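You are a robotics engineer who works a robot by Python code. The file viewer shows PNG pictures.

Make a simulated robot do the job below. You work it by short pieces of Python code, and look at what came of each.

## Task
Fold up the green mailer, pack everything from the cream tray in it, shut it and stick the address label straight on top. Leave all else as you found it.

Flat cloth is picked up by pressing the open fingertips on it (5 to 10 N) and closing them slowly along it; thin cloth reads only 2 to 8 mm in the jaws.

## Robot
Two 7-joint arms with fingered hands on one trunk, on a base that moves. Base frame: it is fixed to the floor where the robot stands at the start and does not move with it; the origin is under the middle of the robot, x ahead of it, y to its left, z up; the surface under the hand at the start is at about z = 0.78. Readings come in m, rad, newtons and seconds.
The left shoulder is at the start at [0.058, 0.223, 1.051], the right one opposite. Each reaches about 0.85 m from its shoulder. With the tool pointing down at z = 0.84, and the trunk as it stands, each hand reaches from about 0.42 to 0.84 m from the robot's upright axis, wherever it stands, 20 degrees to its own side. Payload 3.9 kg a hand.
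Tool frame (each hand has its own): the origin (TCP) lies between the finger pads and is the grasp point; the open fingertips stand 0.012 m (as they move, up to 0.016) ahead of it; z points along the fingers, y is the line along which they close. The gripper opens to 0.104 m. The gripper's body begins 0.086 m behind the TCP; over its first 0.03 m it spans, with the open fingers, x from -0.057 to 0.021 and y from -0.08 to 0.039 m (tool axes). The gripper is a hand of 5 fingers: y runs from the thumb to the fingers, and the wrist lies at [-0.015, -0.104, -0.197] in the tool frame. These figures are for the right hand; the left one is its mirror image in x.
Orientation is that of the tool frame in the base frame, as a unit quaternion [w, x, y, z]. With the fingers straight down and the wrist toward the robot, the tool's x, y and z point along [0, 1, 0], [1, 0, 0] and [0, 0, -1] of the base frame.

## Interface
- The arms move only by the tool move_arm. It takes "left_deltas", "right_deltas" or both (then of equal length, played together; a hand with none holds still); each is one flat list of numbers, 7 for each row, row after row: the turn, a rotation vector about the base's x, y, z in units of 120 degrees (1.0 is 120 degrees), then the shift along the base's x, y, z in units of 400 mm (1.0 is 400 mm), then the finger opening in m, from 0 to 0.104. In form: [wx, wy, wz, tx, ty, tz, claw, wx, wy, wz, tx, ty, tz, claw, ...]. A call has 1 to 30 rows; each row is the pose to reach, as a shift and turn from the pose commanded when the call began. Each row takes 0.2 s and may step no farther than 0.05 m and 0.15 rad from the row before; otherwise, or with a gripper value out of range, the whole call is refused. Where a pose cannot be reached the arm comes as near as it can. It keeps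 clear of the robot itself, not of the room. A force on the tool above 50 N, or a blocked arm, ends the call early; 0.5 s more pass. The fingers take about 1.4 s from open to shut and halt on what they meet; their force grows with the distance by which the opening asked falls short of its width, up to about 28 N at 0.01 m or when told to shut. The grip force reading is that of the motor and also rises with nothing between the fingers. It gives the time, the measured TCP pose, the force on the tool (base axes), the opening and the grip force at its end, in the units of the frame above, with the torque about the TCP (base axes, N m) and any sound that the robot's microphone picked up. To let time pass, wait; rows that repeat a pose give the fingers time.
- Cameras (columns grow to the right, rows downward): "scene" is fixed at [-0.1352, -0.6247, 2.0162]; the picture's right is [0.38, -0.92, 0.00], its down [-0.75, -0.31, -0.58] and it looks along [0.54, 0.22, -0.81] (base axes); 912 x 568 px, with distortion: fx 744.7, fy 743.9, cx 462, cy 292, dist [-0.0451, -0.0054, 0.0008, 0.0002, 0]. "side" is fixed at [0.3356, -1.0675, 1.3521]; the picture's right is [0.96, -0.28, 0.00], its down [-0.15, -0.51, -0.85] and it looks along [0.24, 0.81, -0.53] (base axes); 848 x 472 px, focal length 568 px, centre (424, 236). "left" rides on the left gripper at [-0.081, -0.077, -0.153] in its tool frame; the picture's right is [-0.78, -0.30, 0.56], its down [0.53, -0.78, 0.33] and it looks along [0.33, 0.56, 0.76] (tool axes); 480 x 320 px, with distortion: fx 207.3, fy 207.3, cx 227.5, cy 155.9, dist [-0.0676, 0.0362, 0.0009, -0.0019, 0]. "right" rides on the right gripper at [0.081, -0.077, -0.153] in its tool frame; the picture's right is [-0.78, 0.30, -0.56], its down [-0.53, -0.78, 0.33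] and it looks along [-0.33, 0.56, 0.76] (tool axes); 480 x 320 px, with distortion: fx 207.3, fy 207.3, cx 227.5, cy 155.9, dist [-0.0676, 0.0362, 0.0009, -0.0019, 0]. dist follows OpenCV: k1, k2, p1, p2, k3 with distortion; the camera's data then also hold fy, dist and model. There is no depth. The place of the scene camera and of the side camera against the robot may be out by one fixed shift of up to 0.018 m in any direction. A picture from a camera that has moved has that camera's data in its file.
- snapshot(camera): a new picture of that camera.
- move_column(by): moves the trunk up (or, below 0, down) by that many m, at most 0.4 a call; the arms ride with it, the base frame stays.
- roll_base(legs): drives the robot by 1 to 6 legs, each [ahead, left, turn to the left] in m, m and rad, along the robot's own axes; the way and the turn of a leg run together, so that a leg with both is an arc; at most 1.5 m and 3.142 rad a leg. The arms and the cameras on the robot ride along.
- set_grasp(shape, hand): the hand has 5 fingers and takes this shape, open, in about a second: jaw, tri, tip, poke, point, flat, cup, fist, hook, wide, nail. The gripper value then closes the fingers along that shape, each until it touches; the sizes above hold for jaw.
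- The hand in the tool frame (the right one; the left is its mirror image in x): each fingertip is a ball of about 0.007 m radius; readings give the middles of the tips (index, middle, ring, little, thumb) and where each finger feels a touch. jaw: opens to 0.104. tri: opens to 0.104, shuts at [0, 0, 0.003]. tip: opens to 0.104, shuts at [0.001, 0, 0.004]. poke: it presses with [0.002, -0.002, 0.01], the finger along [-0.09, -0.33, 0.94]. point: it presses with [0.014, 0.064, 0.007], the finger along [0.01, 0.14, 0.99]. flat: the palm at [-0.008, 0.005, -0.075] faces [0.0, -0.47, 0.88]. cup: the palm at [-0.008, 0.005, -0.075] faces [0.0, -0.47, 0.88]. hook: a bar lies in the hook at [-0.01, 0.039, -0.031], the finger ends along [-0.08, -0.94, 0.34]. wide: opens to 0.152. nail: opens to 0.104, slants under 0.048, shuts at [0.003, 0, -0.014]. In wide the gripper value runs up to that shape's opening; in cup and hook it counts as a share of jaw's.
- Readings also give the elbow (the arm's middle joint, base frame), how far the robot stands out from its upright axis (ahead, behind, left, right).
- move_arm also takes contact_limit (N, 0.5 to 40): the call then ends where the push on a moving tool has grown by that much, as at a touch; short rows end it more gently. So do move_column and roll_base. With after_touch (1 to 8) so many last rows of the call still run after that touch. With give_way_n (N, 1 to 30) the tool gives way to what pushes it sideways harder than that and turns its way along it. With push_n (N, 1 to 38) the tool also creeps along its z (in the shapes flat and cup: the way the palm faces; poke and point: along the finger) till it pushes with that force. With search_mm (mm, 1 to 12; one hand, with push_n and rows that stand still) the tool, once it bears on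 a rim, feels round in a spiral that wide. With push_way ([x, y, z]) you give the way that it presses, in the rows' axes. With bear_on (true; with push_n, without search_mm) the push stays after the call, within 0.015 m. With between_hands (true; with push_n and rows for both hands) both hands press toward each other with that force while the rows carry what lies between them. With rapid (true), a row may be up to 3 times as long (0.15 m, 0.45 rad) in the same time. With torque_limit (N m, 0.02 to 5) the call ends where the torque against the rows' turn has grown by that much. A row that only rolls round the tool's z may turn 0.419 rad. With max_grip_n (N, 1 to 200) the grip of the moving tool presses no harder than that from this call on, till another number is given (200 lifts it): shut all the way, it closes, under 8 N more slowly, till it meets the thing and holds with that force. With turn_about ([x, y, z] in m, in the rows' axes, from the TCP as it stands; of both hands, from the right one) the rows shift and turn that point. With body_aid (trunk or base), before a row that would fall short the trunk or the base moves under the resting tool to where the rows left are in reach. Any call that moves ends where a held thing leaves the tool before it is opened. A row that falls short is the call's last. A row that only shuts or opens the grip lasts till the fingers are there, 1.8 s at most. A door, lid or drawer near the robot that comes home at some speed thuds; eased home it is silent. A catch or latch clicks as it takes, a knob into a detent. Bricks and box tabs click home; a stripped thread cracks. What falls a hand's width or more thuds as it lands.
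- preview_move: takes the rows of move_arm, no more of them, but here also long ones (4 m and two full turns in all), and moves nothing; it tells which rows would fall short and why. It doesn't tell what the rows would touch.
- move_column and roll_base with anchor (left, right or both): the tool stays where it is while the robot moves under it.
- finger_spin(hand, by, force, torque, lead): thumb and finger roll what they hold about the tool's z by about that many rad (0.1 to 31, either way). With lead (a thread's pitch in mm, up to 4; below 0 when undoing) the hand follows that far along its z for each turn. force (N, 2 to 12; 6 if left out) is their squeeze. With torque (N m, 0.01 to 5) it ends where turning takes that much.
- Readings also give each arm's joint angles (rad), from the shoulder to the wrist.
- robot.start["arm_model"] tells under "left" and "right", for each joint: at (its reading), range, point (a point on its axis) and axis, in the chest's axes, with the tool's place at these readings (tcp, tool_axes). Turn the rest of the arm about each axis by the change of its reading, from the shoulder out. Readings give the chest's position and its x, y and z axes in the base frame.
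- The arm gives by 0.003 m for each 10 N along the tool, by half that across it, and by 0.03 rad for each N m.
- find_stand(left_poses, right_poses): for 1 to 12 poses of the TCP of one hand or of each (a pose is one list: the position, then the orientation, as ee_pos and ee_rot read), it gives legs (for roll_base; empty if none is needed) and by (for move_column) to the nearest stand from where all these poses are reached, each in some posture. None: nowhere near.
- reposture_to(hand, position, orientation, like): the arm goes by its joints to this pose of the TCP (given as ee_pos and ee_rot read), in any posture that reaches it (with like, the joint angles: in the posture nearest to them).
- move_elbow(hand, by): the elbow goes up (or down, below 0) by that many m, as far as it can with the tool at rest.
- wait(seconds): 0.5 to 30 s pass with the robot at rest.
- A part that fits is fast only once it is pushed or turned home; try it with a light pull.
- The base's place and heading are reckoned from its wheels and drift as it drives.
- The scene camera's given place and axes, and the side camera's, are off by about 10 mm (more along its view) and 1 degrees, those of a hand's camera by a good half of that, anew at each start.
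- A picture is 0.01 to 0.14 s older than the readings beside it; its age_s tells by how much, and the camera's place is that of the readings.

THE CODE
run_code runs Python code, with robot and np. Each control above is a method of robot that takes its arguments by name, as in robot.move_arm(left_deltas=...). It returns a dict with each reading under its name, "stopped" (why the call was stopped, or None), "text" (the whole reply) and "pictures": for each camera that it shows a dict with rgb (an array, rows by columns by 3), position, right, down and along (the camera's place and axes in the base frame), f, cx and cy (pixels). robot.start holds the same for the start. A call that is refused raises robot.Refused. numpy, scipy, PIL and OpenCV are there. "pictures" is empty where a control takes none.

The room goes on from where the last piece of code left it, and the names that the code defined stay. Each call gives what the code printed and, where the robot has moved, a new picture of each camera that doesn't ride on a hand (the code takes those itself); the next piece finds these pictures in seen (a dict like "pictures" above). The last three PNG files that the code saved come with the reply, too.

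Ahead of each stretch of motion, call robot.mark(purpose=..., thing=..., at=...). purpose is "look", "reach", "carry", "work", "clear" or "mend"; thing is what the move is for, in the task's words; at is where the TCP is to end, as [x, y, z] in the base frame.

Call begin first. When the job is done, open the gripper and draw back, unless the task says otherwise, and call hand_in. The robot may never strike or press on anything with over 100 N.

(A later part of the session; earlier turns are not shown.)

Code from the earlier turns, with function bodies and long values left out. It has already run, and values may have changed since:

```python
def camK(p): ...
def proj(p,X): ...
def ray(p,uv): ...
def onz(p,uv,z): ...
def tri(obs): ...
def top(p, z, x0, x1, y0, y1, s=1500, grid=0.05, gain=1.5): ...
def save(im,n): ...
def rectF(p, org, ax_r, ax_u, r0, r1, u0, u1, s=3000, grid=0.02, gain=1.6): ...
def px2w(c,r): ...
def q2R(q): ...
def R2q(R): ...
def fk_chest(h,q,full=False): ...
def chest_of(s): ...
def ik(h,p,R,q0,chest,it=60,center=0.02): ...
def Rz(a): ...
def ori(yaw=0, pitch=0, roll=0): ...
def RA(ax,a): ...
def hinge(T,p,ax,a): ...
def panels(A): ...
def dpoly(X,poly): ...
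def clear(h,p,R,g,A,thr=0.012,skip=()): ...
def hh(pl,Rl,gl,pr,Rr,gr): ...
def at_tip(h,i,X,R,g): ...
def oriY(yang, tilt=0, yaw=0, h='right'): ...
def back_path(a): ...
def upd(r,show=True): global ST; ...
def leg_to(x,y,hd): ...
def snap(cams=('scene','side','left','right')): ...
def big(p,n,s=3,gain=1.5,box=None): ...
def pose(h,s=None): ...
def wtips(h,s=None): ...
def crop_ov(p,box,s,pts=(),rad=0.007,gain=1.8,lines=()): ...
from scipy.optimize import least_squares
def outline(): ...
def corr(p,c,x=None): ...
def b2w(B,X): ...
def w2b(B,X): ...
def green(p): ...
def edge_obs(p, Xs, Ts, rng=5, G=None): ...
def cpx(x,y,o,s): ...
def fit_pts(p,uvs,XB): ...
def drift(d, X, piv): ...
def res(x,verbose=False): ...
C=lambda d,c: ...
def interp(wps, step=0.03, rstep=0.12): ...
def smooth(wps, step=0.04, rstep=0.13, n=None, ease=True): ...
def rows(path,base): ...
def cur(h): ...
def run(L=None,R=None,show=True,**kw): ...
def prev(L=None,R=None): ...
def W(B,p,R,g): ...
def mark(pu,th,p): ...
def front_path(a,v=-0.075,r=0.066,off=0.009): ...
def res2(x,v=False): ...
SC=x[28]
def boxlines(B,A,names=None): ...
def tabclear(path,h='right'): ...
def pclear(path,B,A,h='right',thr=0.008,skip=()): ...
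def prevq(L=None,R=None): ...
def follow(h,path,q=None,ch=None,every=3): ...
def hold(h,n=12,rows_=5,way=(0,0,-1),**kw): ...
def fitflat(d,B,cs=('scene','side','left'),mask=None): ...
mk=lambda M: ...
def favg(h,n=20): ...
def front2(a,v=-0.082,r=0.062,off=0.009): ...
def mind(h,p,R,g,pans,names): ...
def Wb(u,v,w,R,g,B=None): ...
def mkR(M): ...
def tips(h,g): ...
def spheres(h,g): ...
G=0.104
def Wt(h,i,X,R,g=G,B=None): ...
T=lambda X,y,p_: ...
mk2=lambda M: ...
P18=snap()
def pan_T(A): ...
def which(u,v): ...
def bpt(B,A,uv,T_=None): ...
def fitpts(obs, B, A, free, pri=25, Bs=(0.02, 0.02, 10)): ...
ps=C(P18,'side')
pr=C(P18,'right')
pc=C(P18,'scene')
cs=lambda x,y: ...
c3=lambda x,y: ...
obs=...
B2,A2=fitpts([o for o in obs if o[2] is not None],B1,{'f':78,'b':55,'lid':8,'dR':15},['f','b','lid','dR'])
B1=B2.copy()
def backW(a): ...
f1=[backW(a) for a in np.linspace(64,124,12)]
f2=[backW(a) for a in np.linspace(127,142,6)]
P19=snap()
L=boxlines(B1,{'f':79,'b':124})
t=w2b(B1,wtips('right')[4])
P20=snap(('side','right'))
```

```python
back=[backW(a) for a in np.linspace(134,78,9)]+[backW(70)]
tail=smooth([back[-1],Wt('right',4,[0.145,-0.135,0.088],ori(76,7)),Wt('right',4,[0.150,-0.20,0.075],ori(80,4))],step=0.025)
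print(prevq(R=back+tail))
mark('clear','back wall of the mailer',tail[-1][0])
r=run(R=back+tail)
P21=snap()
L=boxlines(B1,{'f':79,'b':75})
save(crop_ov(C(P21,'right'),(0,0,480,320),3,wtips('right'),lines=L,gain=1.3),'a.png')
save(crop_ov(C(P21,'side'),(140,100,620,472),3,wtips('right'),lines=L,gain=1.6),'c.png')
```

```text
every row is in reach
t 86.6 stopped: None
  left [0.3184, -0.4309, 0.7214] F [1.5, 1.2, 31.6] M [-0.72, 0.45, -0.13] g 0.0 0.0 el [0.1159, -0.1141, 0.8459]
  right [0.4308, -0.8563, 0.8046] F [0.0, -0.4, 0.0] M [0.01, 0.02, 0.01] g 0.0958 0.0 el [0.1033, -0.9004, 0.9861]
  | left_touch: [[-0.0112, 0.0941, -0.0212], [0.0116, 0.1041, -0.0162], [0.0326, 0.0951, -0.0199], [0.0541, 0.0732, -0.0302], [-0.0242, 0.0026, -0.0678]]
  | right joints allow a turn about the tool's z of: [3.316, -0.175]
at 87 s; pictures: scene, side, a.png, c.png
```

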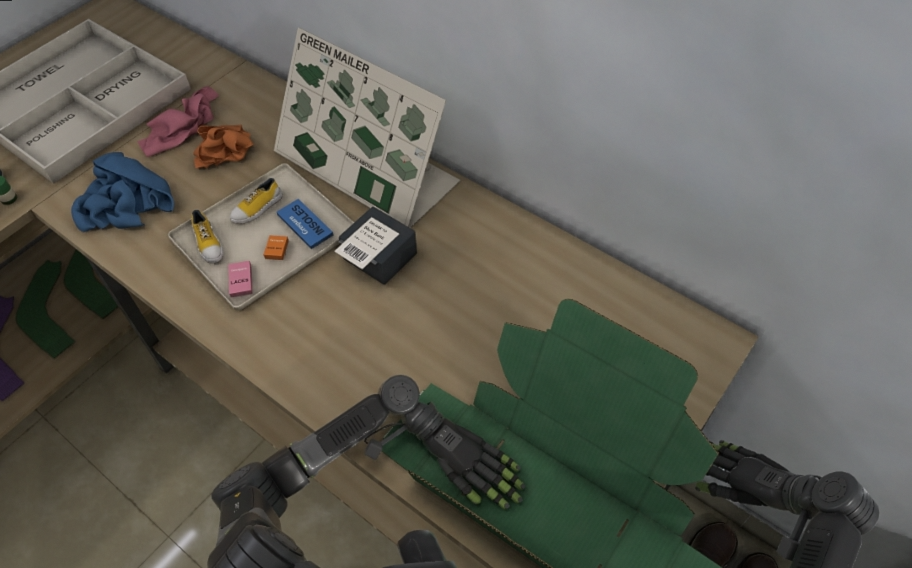

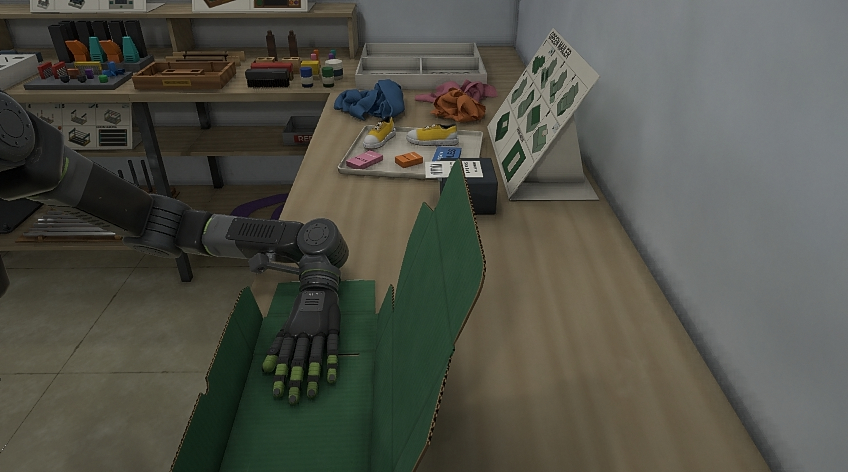

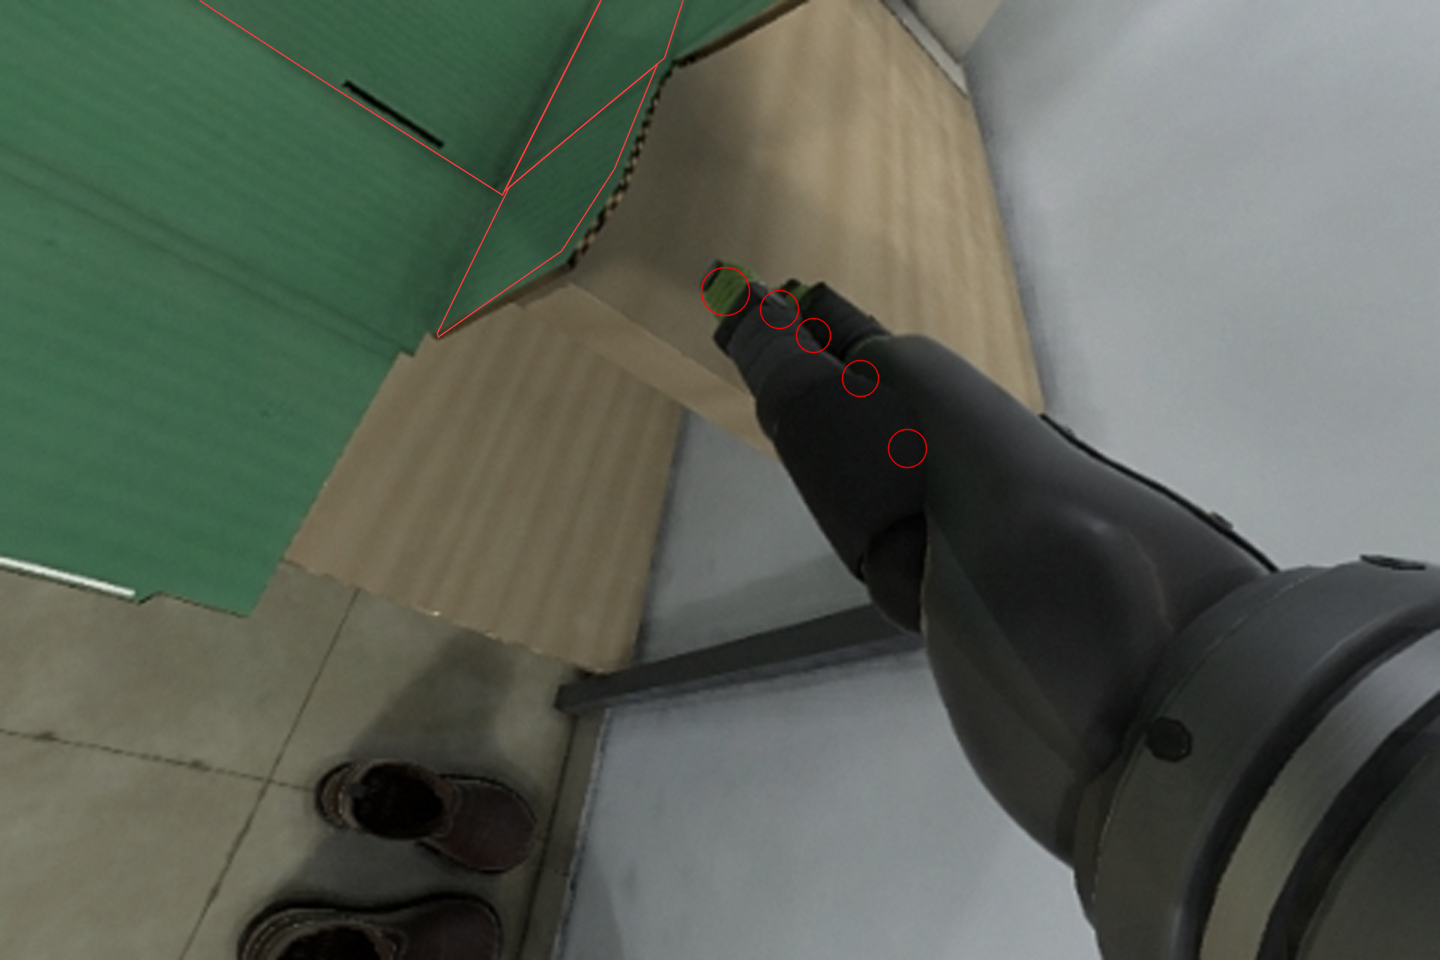

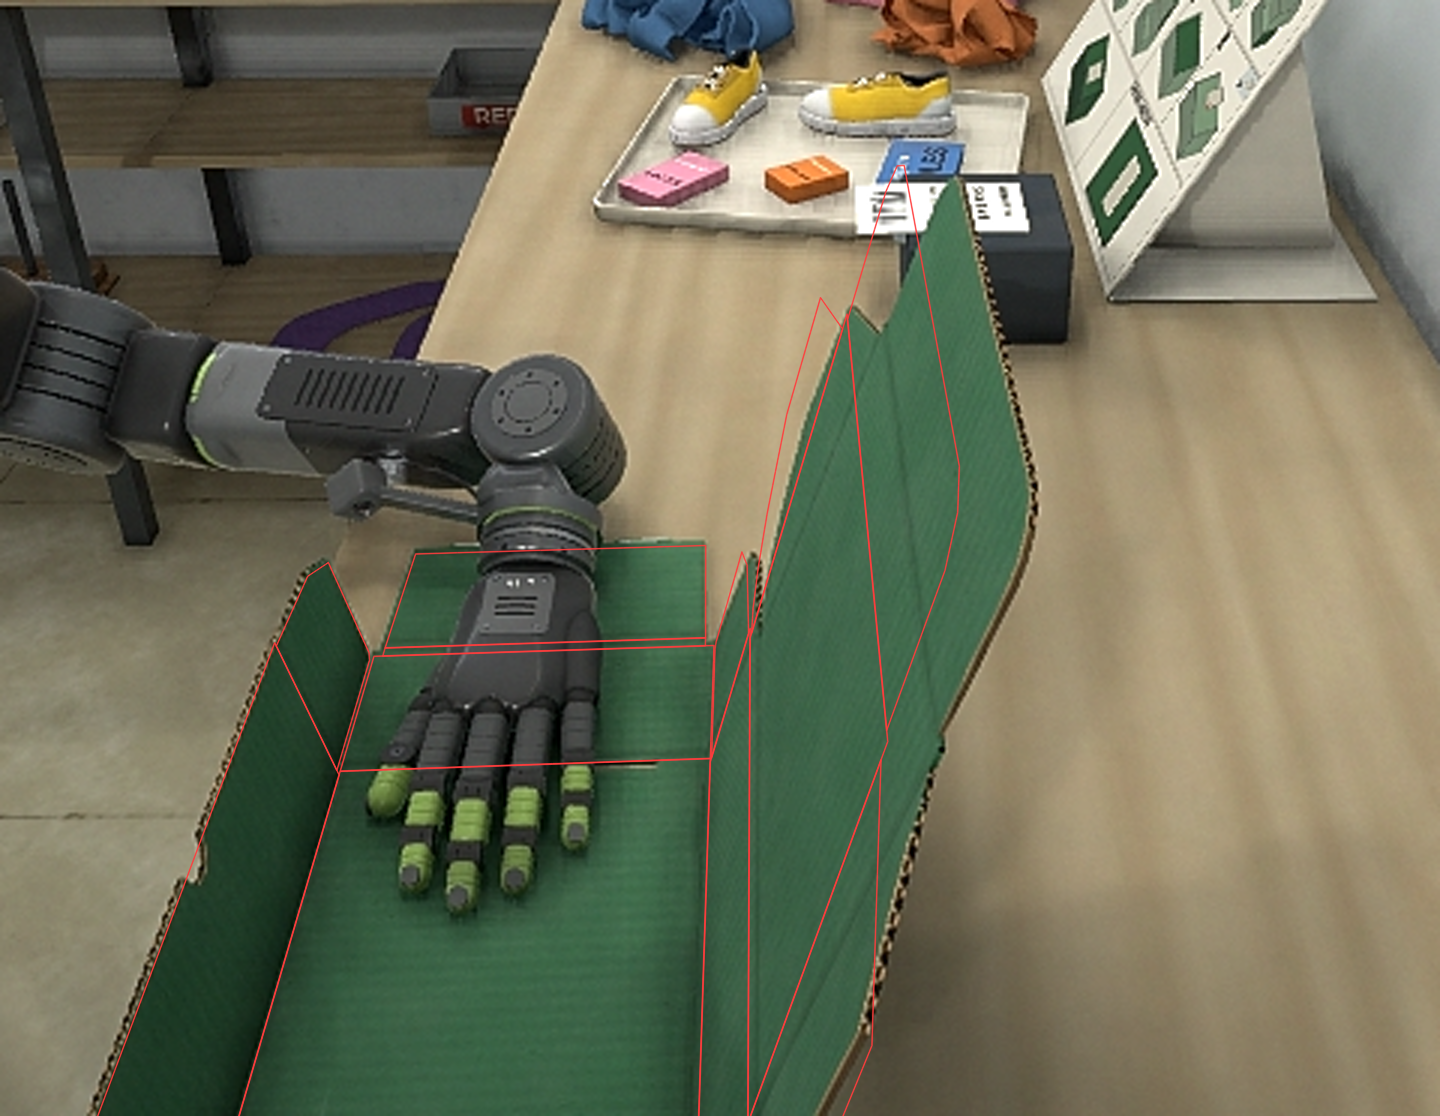

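```python
ps=C(P21,'side');pr=C(P21,'right'); cs=lambda x,y:cpx(x,y,(140,100),3)
obs=[(ps,(-.081,.305),cs(415,548)),(ps,(.081,.305),cs(706,541)),(ps,(.308,.198),cs(853,305)),(ps,(.341,-.1235),cs(943,738)),(ps,(.152,.2135),cs(753,551)),(ps,(-.152,.2135),cs(328,560)),
     (pr,(.046,-.127),c3(394,113)),(pr,(.152,-.2135),c3(572,265)),(pr,(.1715,-.1235),c3(673,63)),(pr,(.083,-.217),c3(414,354)),(pr,(.081,-.305),c3(248,615))]
B1,A1=fitpts(obs,B1,{'f':79,'b':71,'lid':0,'dR':5},['f','b','lid'])
def earW(h,e,phi,A,R,ref,hh_=0.034,r=0.058,g=G,gap=0.0):
    A={**A,e:phi}; T_=pan_T(A)[e]; su=1 if e[1]=='b' else -1; sv=1 if e[2]=='L' else -1
    X=(T_@[su*(0.0875+hh_),sv*(0.1305+r),0.001,1])[:3]*SC; n=-T_[:3,2]
    poly=panels(A)[e]*SC; Cs,rs,nm=spheres(h,g); t=np.array(ref)@tips(h,g)
    p=X+n*0.05-R@t; O=Cs@R.T
    for k in range(200):
        d=(dpoly(p+O,poly)-rs).min()-gap
        if d<2e-4: break
        p=p-n*min(d,0.01)
    return W(B1,p,R,g)
def refB(phi):
    k=np.interp(phi,[35,75,125],[0,1,2]); w=np.zeros(5); i=int(min(k,1.999)); w[i]=1-(k-i); w[i+1]=k-i; return w
EB=[]
for phi in np.linspace(0,146,17):
    A={'f':79,'b':71+7*np.cos(np.radians(phi))*min(1,phi/15)}
    w=earW('right','ebR',phi,A,ori(np.interp(phi,[0,60,140],[84,92,92]),0),refB(phi)); EB.append(w)
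    print(round(phi),np.round(w2b(B1,w[0]),3),clear('right',w2b(B1,w[0])/SC,Rz(-B1[2])@w[1],G,{**A,'ebR':phi},0.006)[:5])
pre=earW('right','ebR',0,{'f':79,'b':71},ori(84,0),refB(0),gap=0.012)
appr=smooth([cur('right'),(pre[0]+Rz(B1[2])@[0.02,0,0.012],pre[1],G),pre],step=0.025)
pclear(appr,B1,A1); print(prevq(R=appr+EB))
```

```text
B [  0.312   -0.563  -13.1027   0.7819] {'f': 79.3, 'b': 70.1, 'lid': 1.3, 'dR': 5.0} res [1.9 1.6 0.6 6.1 1.4 0.7 2.3 1.4 1.4 5.1 3.2]
0 [ 0.116 -0.283  0.005] [(1, 'ebR', 'ix')]
9 [ 0.1   -0.284  0.011] [(0, 'ebR', 'ix'), (2, 'ebR', 'ixT')]
18 [ 0.09  -0.282  0.014] [(0, 'ebR', 'ixT'), (1, 'ebR', 'ix')]
27 [ 0.083 -0.28   0.016] [(1, 'ebR', 'ixT'), (2, 'ebR', 'ix')]
36 [ 0.077 -0.276  0.018] [(1, 'ebR', 'ixT'), (3, 'ebR', 'ix')]
46 [ 0.068 -0.275  0.021] [(1, 'ebR', 'ixT'), (4, 'ebR', 'ix')]
55 [ 0.059 -0.271  0.024] [(1, 'ebR', 'ixT'), (4, 'ebR', 'miT'), (5, 'ebR', 'ix')]
64 [ 0.049 -0.265  0.026] [(1, 'ebR', 'miT'), (2, 'ebR', 'ixT')]
73 [ 0.041 -0.26   0.029] [(1, 'ebR', 'miT'), (6, 'ebR', 'ixT')]
82 [ 0.034 -0.252  0.03 ] [(1, 'ebR', 'miT')]
91 [ 0.029 -0.242  0.031] [(1, 'ebR', 'miT')]
100 [ 0.025 -0.231  0.031] [(1, 'ebR', 'miT'), (5, 'ebR', 'riT')]
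110 [ 0.023 -0.219  0.03 ] [(1, 'ebR', 'miT'), (2, 'ebR', 'riT')]
119 [ 0.022 -0.208  0.029] [(1, 'ebR', 'riT'), (3, 'ebR', 'miT')]
128 [ 0.024 -0.199  0.027] [(1, 'ebR', 'riT')]
137 [ 0.029 -0.191  0.026] [(1, 'ebR', 'riT'), (4, 'ebR', 'liT'), (6, 'ebR', 'ri')]
146 [ 0.035 -0.185  0.024] [(1, 'ebR', 'liT'), (2, 'ebR', 'riT'), (5, 'ebR', 'li')]
2 [(7, 'ebR', 'thT')]
every row is in reach
at 87 s; pictures: scene, side
```

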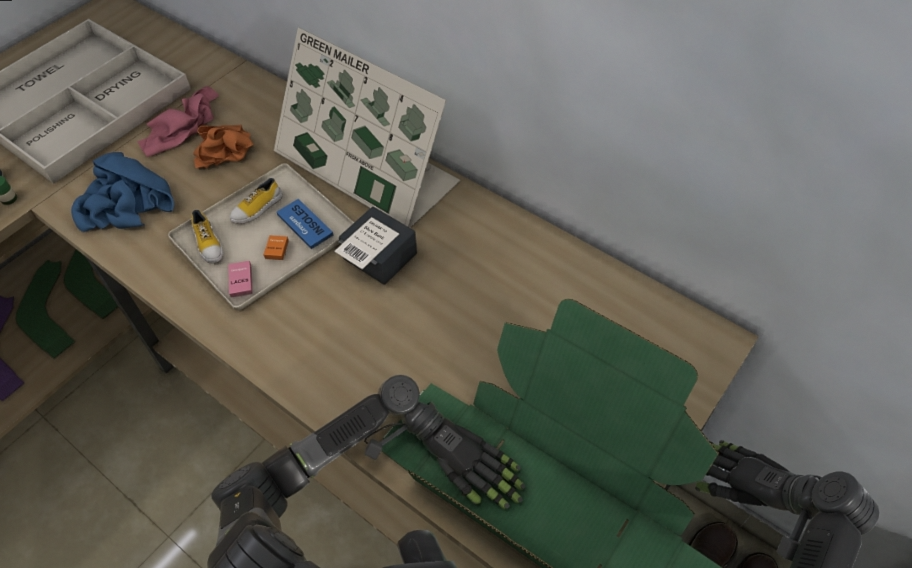

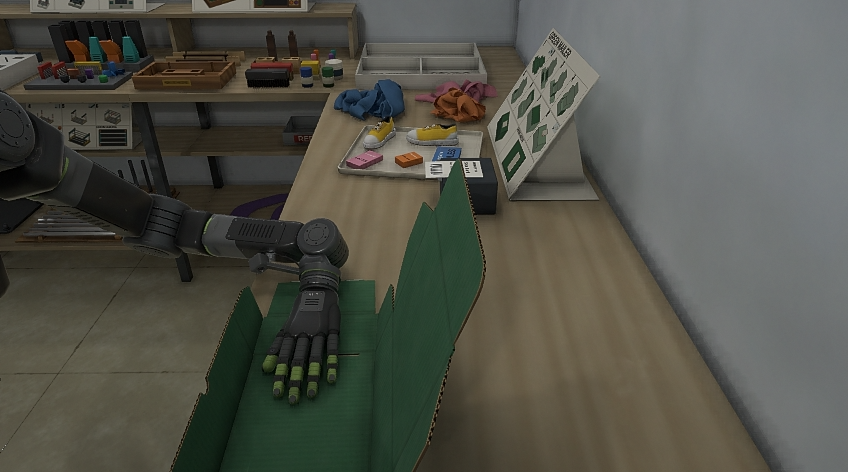

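```python
mark('work','back right ear of the mailer',EB[-1][0])
r=run(R=appr+EB)
P22=snap()
L=boxlines(B1,{'f':79,'b':66,'ebR':140},['b','ebR','floor'])
save(crop_ov(C(P22,'right'),(0,0,480,320),3,wtips('right'),lines=L,gain=1.3),'a.png')
save(crop_ov(C(P22,'scene'),(480,380,800,568),4,wtips('right'),lines=L,gain=1.6),'c.png')
```

```text
t 91.2 stopped: None
  left [0.3185, -0.4309, 0.7214] F [2.0, -0.3, 31.8] M [-0.8, 0.57, -0.08] g 0.0 0.0 el [0.1159, -0.1141, 0.8459]
  right [0.3035, -0.7505, 0.8061] F [-0.5, 0.6, 0.4] M [0.01, -0.05, 0.06] g 0.0 0.0 el [0.021, -0.9432, 0.9349]
  | left_touch: [[-0.0124, 0.0939, -0.021], [0.011, 0.1045, -0.0152], [0.0318, 0.0953, -0.0202], -, [-0.0241, 0.0031, -0.0677]]
  | right_touch: [-, -, [-0.0373, 0.1063, -0.0237], -, -]
  | right joints allow a turn about the tool's z of: [3.491, -2.269]
at 91 s; pictures: scene, side, a.png, c.png
```

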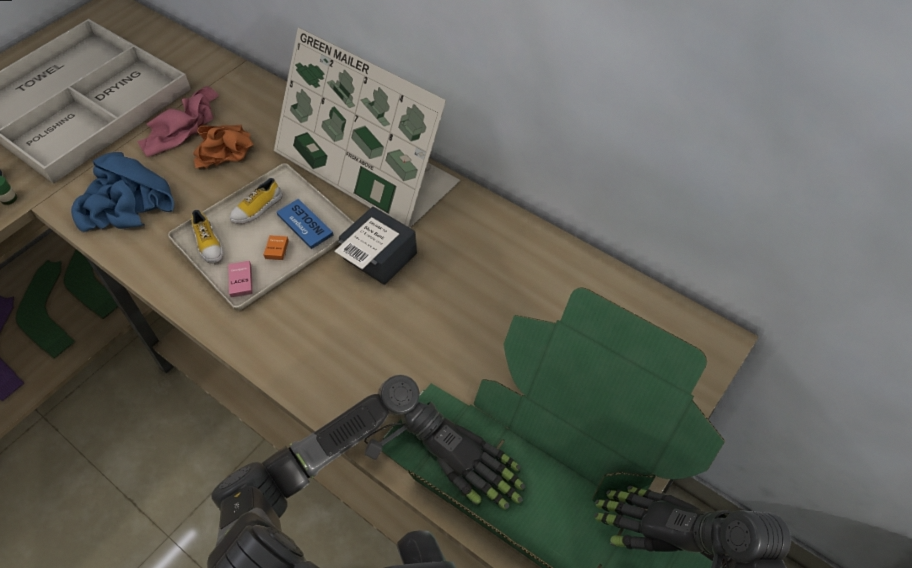

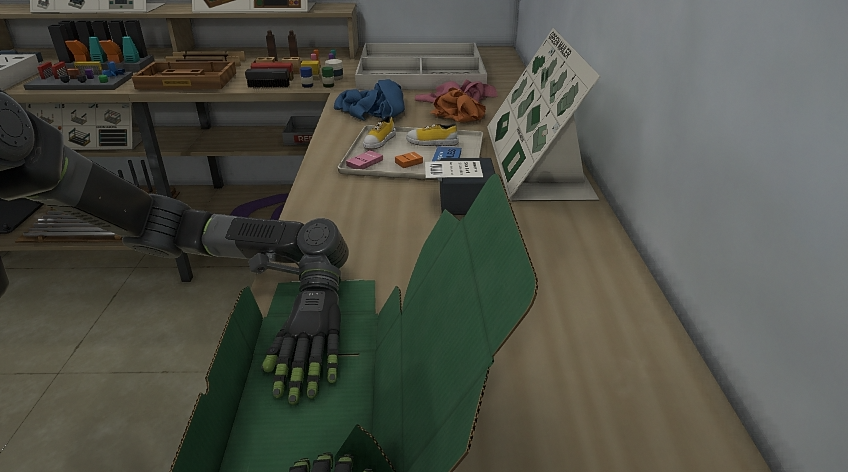

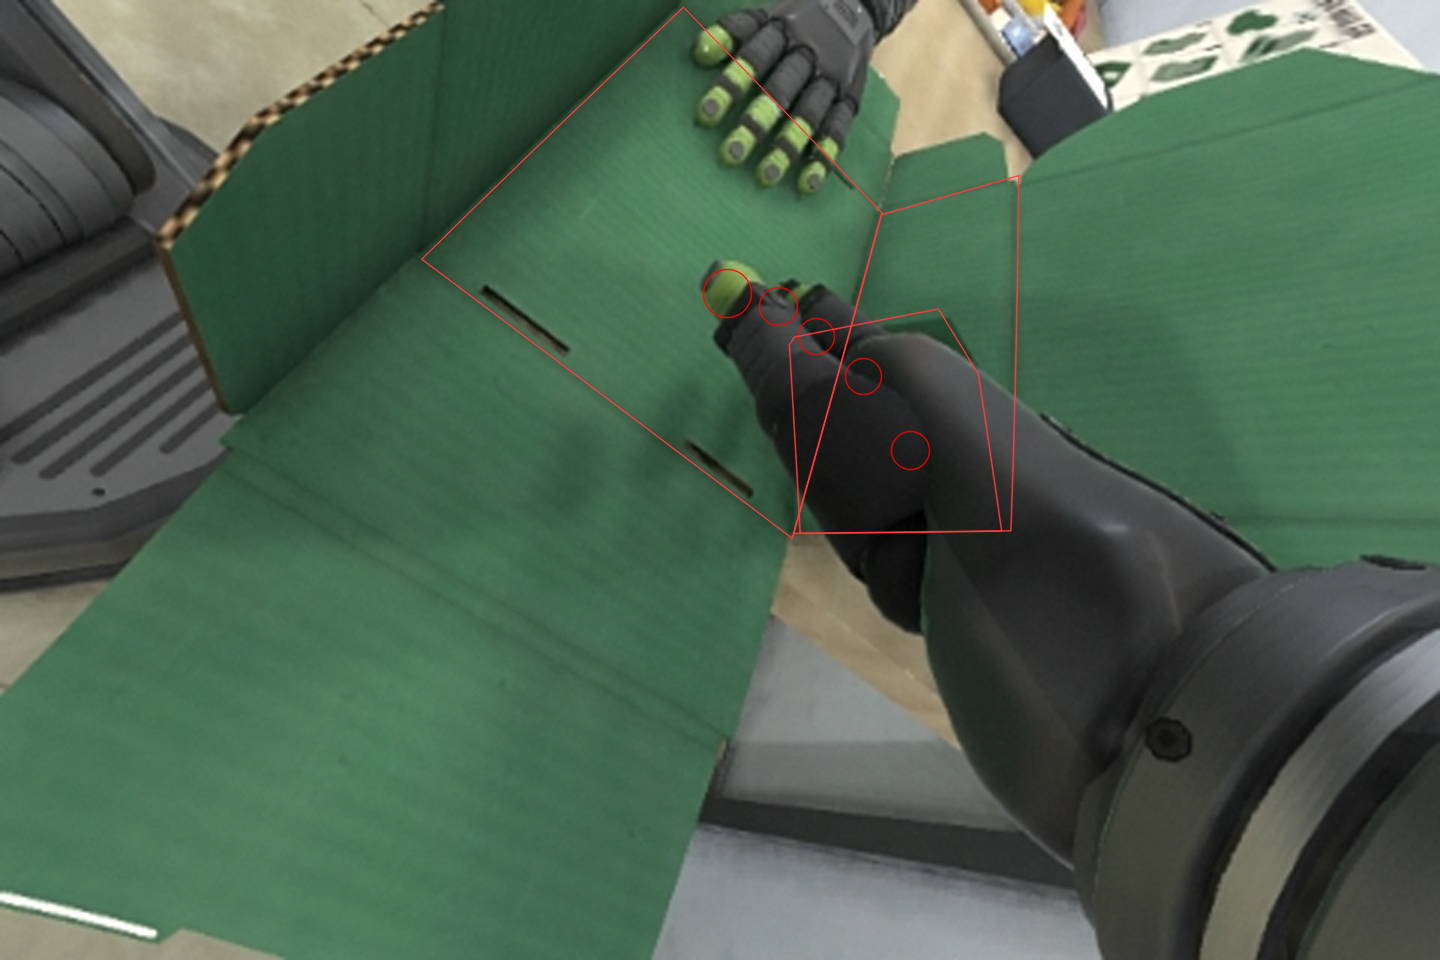

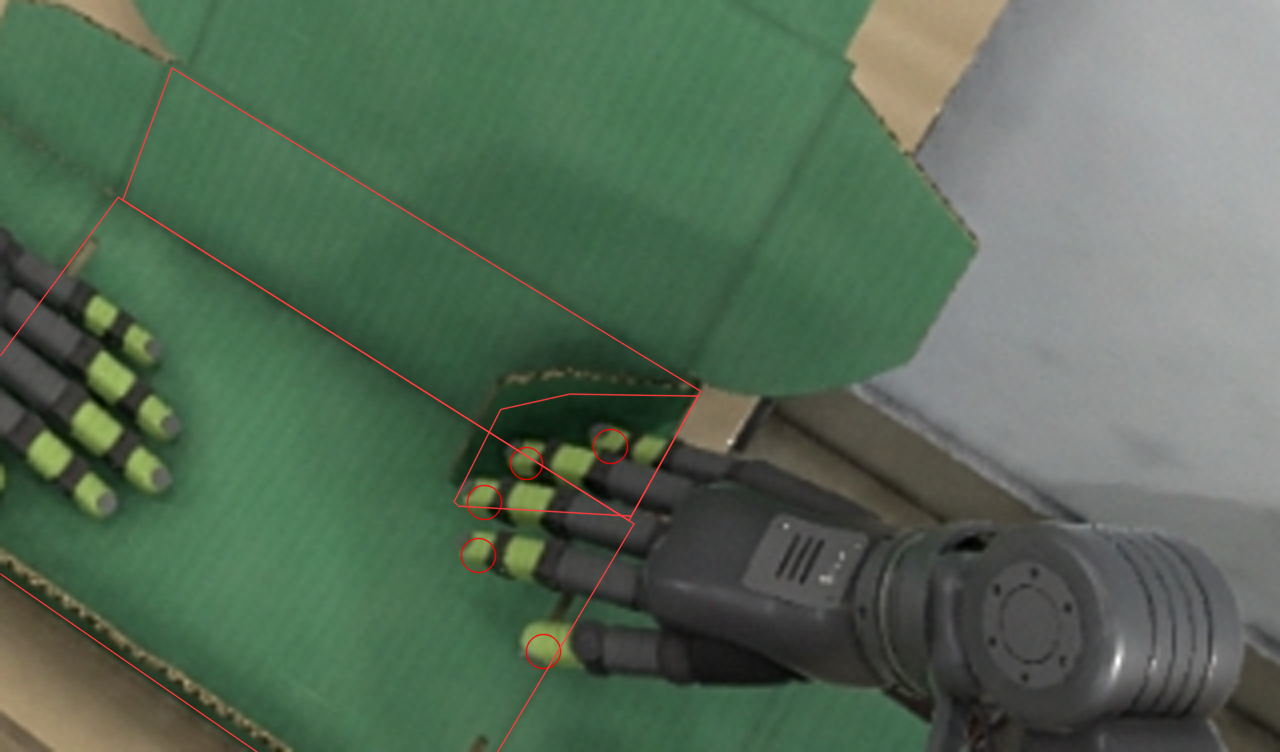

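```python
def refF(phi):
    k=np.interp(phi,[0,25,70,125],[2.6,2,1,0]); w=np.zeros(5); i=int(min(k,2.999)); w[i]=1-(k-i); w[i+1]=k-i; return w
def frontear(h,e,pmax,n=17,yaws=(66,88,88),sg=1,f0=79):
    out=[]
    for phi in np.linspace(0,pmax,n):
        A={'b':70,'f':f0+6*np.cos(np.radians(phi))*min(1,phi/15),'ebR':85}
        w=earW(h,e,phi,A,ori(sg*np.interp(phi,[0,80,140],yaws),0),refF(phi)); out.append(w)
        print(round(phi),np.round(w2b(B1,w[0]),3),clear(h,w2b(B1,w[0])/SC,Rz(-B1[2])@w[1],G,{**A,e:phi},0.004)[:5])
    return out
EF=frontear('right','efR',148)
pre=earW('right','efR',0,{'f':79},ori(66,0),refF(0),gap=0.016)
p0,Ra_,_=cur('right'); pb=w2b(B1,p0)
out=smooth([cur('right'),Wb(pb[0]-0.012,pb[1]-0.04,pb[2]+0.002,ori(92),G),Wb(0.01,-0.30,0.025,ori(90),G),Wb(-0.06,-0.345,0.022,ori(82),G),Wb(-0.16,-0.325,0.012,ori(70),G),pre],step=0.03)
pclear(out,B1,{'f':79,'b':70,'ebR':85}); print(prevq(R=out+EF))
mark('reach','front right ear of the mailer',pre[0])
r=run(R=out)
P23=snap()
L=boxlines(B1,{'f':79,'b':70,'ebR':85},['b','ebR','floor','efR'])
save(crop_ov(C(P23,'right'),(0,0,480,320),3,wtips('right'),lines=L,gain=1.3),'a.png')
save(crop_ov(C(P23,'scene'),(480,380,800,568),4,wtips('right'),lines=L,gain=1.6),'c.png')
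```

```text
0 [-0.182 -0.245  0.001] [(1, 'efR', 'liT'), (3, 'efR', 'li')]
9 [-0.166 -0.256  0.005] [(1, 'efR', 'liT'), (3, 'efR', 'li')]
18 [-0.148 -0.264  0.009] [(1, 'efR', 'liT')]
28 [-0.129 -0.269  0.012] [(1, 'efR', 'riT'), (3, 'efR', 'liT')]
37 [-0.114 -0.271  0.014] [(1, 'efR', 'riT')]
46 [-0.099 -0.272  0.016] [(1, 'efR', 'riT')]
56 [-0.083 -0.269  0.019] [(1, 'efR', 'riT'), (3, 'efR', 'miT')]
65 [-0.068 -0.264  0.021] [(1, 'efR', 'miT'), (2, 'efR', 'riT')]
74 [-0.056 -0.258  0.023] [(1, 'efR', 'miT')]
83 [-0.047 -0.25   0.024] [(1, 'efR', 'miT')]
92 [-0.041 -0.24   0.025] [(1, 'efR', 'miT')]
102 [-0.038 -0.228  0.025] [(1, 'efR', 'miT')]
111 [-0.036 -0.215  0.025] [(-2, 'ebR', 'liT'), (1, 'efR', 'miT'), (2, 'efR', 'ixT'), (4, 'ebR', 'li')]
120 [-0.036 -0.204  0.025] [(-6, 'ebR', 'li'), (-3, 'ebR', 'liT'), (1, 'efR', 'ixT'), (3, 'efR', 'miT')]
130 [-0.039 -0.194  0.024] [(-1, 'ebR', 'li'), (1, 'efR', 'ixT')]
139 [-0.045 -0.187  0.023] [(1, 'efR', 'ixT')]
148 [-0.052 -0.18   0.022] [(1, 'efR', 'ixT'), (2, 'efR', 'thT')]
0 [(-7, 'ebR', 'mi'), (-7, 'ebR', 'ri'), (-6, 'ebR', 'li'), (-5, 'ebR', 'liT'), (0, 'ebR', 'ix')]
1 [(-7, 'ebR', 'mi'), (-5, 'ebR', 'ri'), (-5, 'ebR', 'riT'), (2, 'ebR', 'ixT'), (3, 'ebR', 'ix')]
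every row is in reach
t 94.6 stopped: None
  left [0.3182, -0.4312, 0.7215] F [1.5, 1.0, 32.1] M [-0.77, 0.53, -0.04] g 0.0959 0.0 el [0.1142, -0.1156, 0.8476]
  right [0.0637, -0.7588, 0.7807] F [-0.5, 0.7, -0.3] M [-0.01, 0.0, -0.01] g 0.0 0.1 el [-0.2136, -1.0286, 1.0656]
  | left_touch: [[-0.0118, 0.0933, -0.02], [0.0106, 0.1043, -0.0159], [0.0327, 0.0951, -0.0202], -, [-0.0228, 0.0028, -0.0679]]
  | right joints allow a turn about the tool's z of: [0.0, -3.665]
at 95 s; pictures: scene, side, a.png, c.png
```

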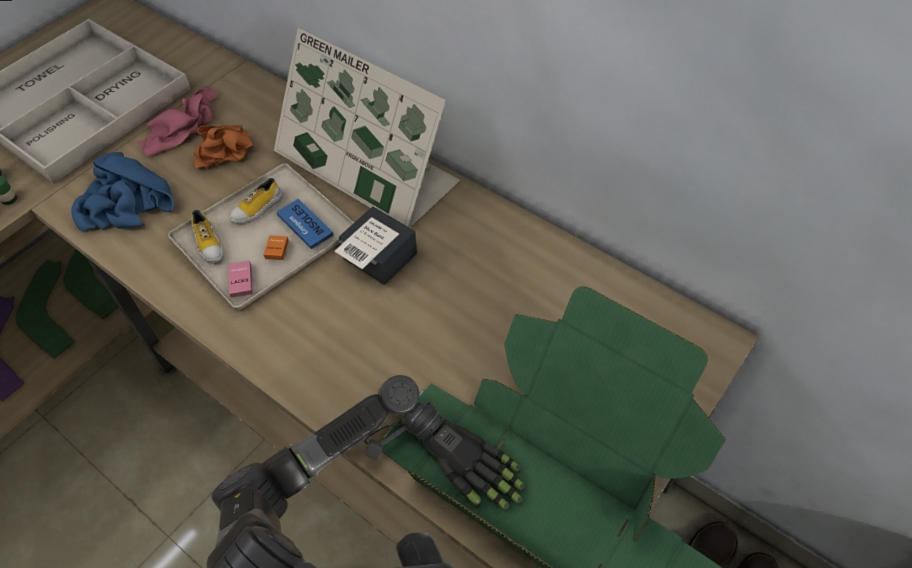

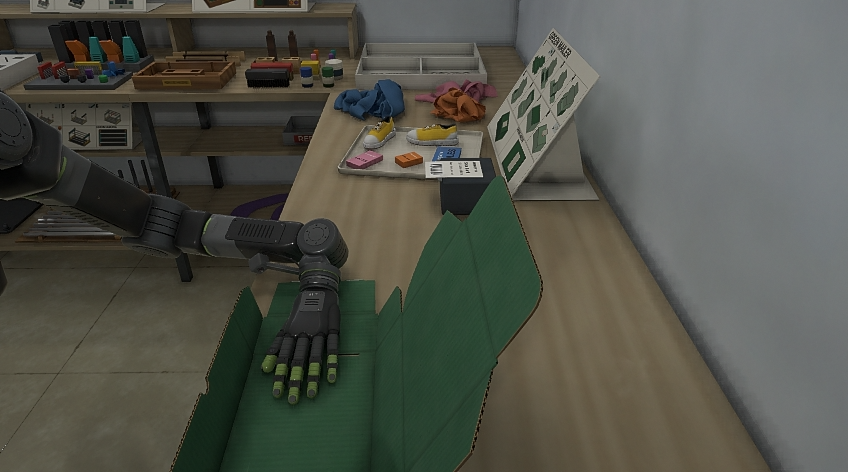

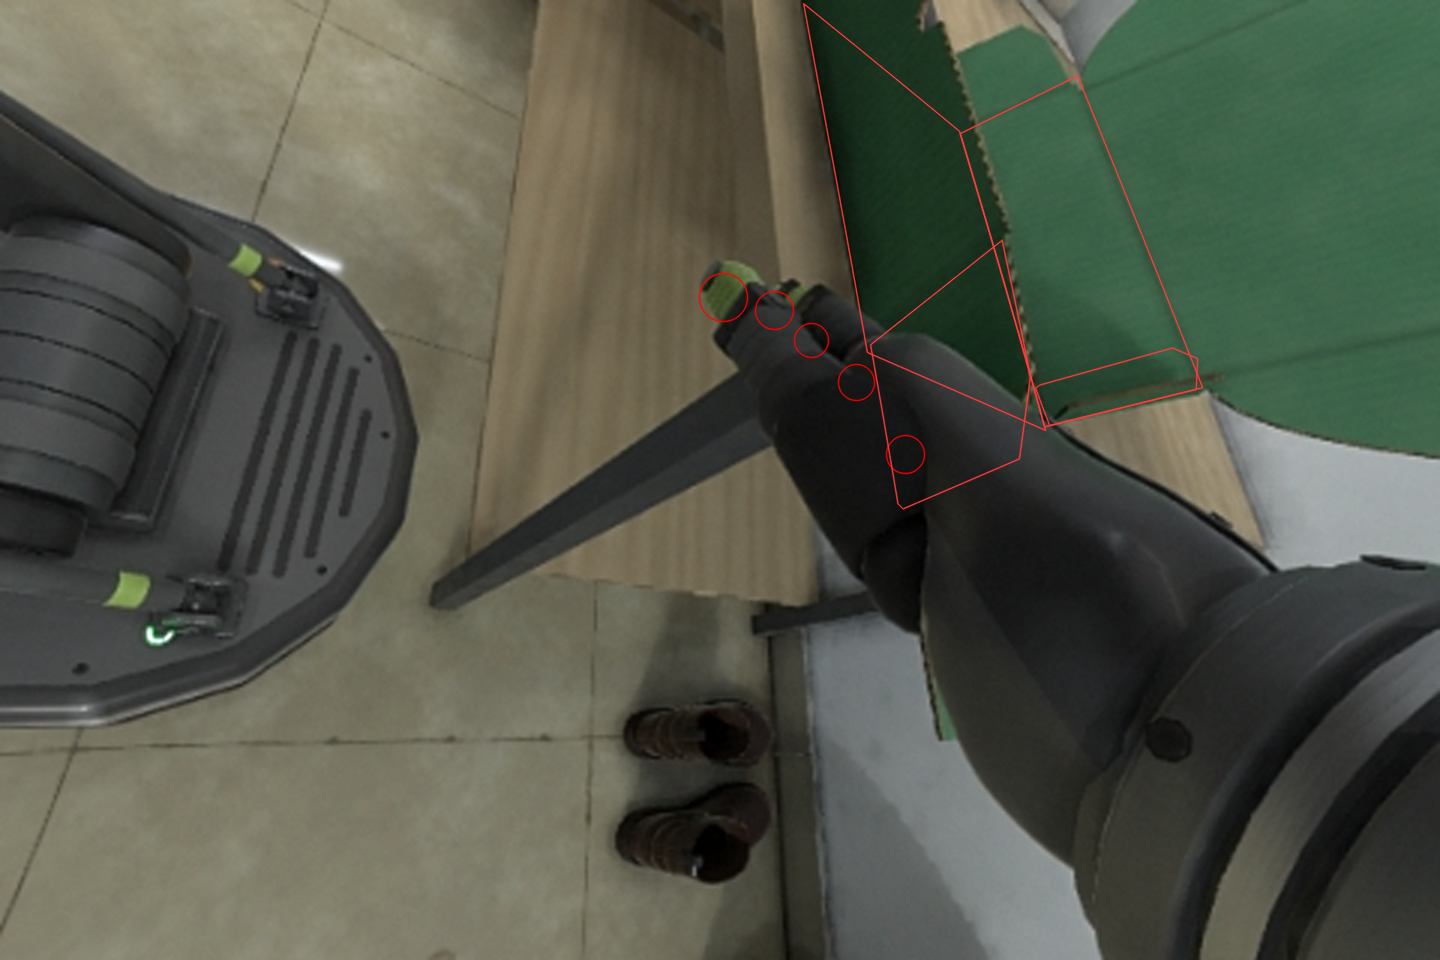

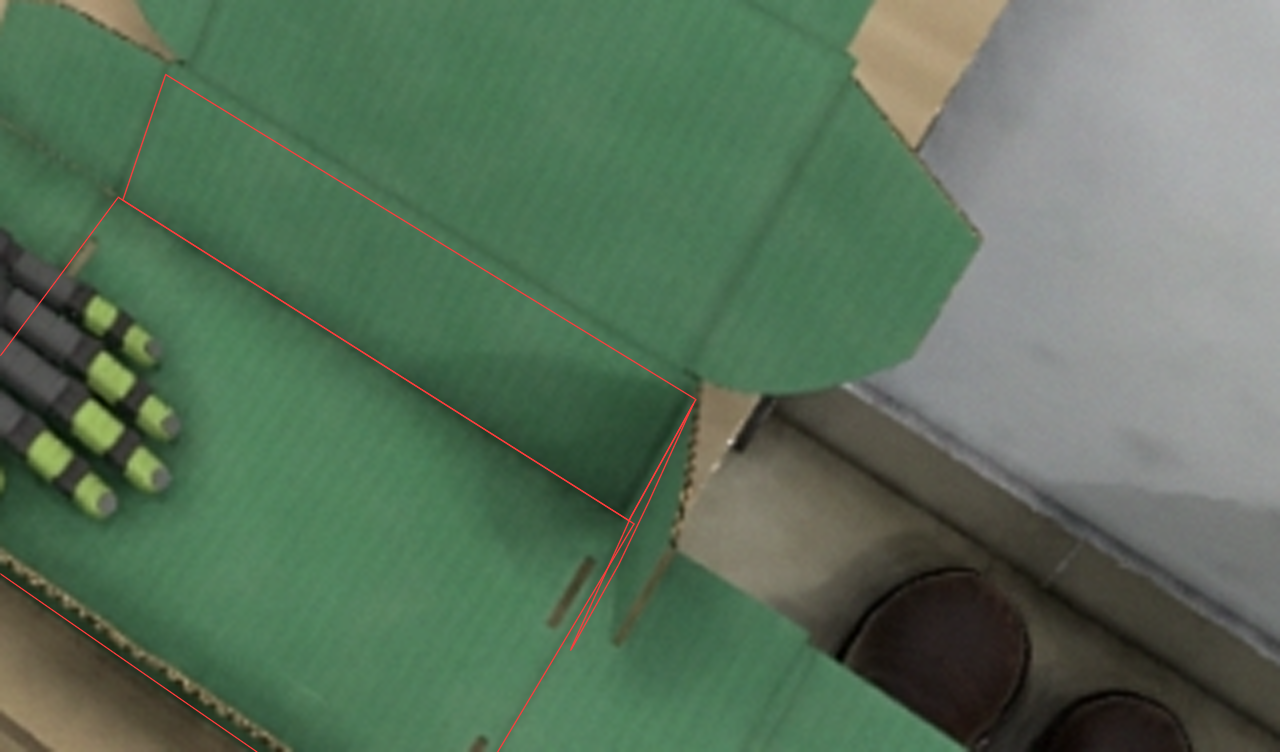

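```python
ps=C(P23,'side');pr=C(P23,'right');pc=C(P23,'scene'); c4=lambda x,y:cpx(x,y,(480,380),4)
obs=[(ps,(-.081,.305),cs(415,548)),(ps,(.081,.305),cs(706,541)),(ps,(.308,.198),(445,212)),(ps,(.341,-.1235),(497,359)),(ps,(-.152,.2135),(249,287)),
     (pc,(.046,-.127),c4(572,592)),(pc,(.152,-.2135),c4(672,552)),(pc,(.092,-.2135),c4(618,642)),(pc,(.1715,-.1235),c4(697,380)),(pc,(.083,-.217),c4(808,633)),(pc,(.308,-.198),c4(981,238)),(pc,(.341,-.1235),c4(852,60)),(pc,(.171,.1305),c4(176,62))]
Bx,A1=fitpts(obs,B1,{'f':79,'b':62,'lid':0,'dR':5,'ebR':70},['f','b','lid','ebR','dR'])
```

```text
B [  0.3142  -0.5624 -12.6219   0.7819] {'f': 78.9, 'b': 63.9, 'lid': -1.9, 'dR': 13.2, 'ebR': 73.5} res [1.7 1.1 3.5 1.9 0.1 1.8 0.5 1.3 3.8 0.5 0.3 1.  1.1]
at 95 s; pictures: none, as the robot has not moved
```

```python
mark('work','front right ear of the mailer',EF[-1][0])
r=run(R=EF)
P24=snap()
L=boxlines(B1,{'f':74,'efR':146},['f','floor','efR'])
save(crop_ov(C(P24,'right'),(0,0,480,320),3,wtips('right'),lines=L,gain=1.3),'a.png')
save(crop_ov(C(P24,'side'),(100,330,420,472),4,wtips('right'),lines=L,gain=1.8),'b.png')
save(crop_ov(C(P24,'left'),(100,0,400,200),4,wtips('right'),lines=L,gain=1.5),'c.png')
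for i in range(3): r=upd(robot.wait(seconds=5.0),False); print(r['right_contact_force'],r['right_moment'])
```

```text
t 98.6 stopped: None
  left [0.3184, -0.4298, 0.7214] F [0.8, 0.2, 32.7] M [-0.56, 0.44, -0.08] g 0.0001 0.1 el [0.1142, -0.1123, 0.8464]
  right [0.2215, -0.725, 0.8025] F [0.6, -0.9, 0.3] M [0.03, -0.04, -0.08] g 0.0 0.1 el [-0.0447, -0.9674, 0.9232]
  | left_touch: [[-0.0112, 0.0946, -0.0205], [0.0107, 0.1034, -0.0172], [0.0331, 0.0952, -0.0212], [0.0549, 0.074, -0.032], [-0.0239, 0.0038, -0.068]]
  | right_touch: [[0.017, 0.1035, -0.0233], -, -, -, -]
  | right joints allow a turn about the tool's z of: [1.92, -2.793]
[-0.8, -0.5, 0.4] [0.0, -0.01, -0.04]
[-0.2, -0.2, 0.5] [0.01, -0.01, -0.05]
[1.1, 0.0, -0.3] [0.04, -0.01, -0.02]
at 114 s; pictures: scene, side, a.png, b.png, c.png
```

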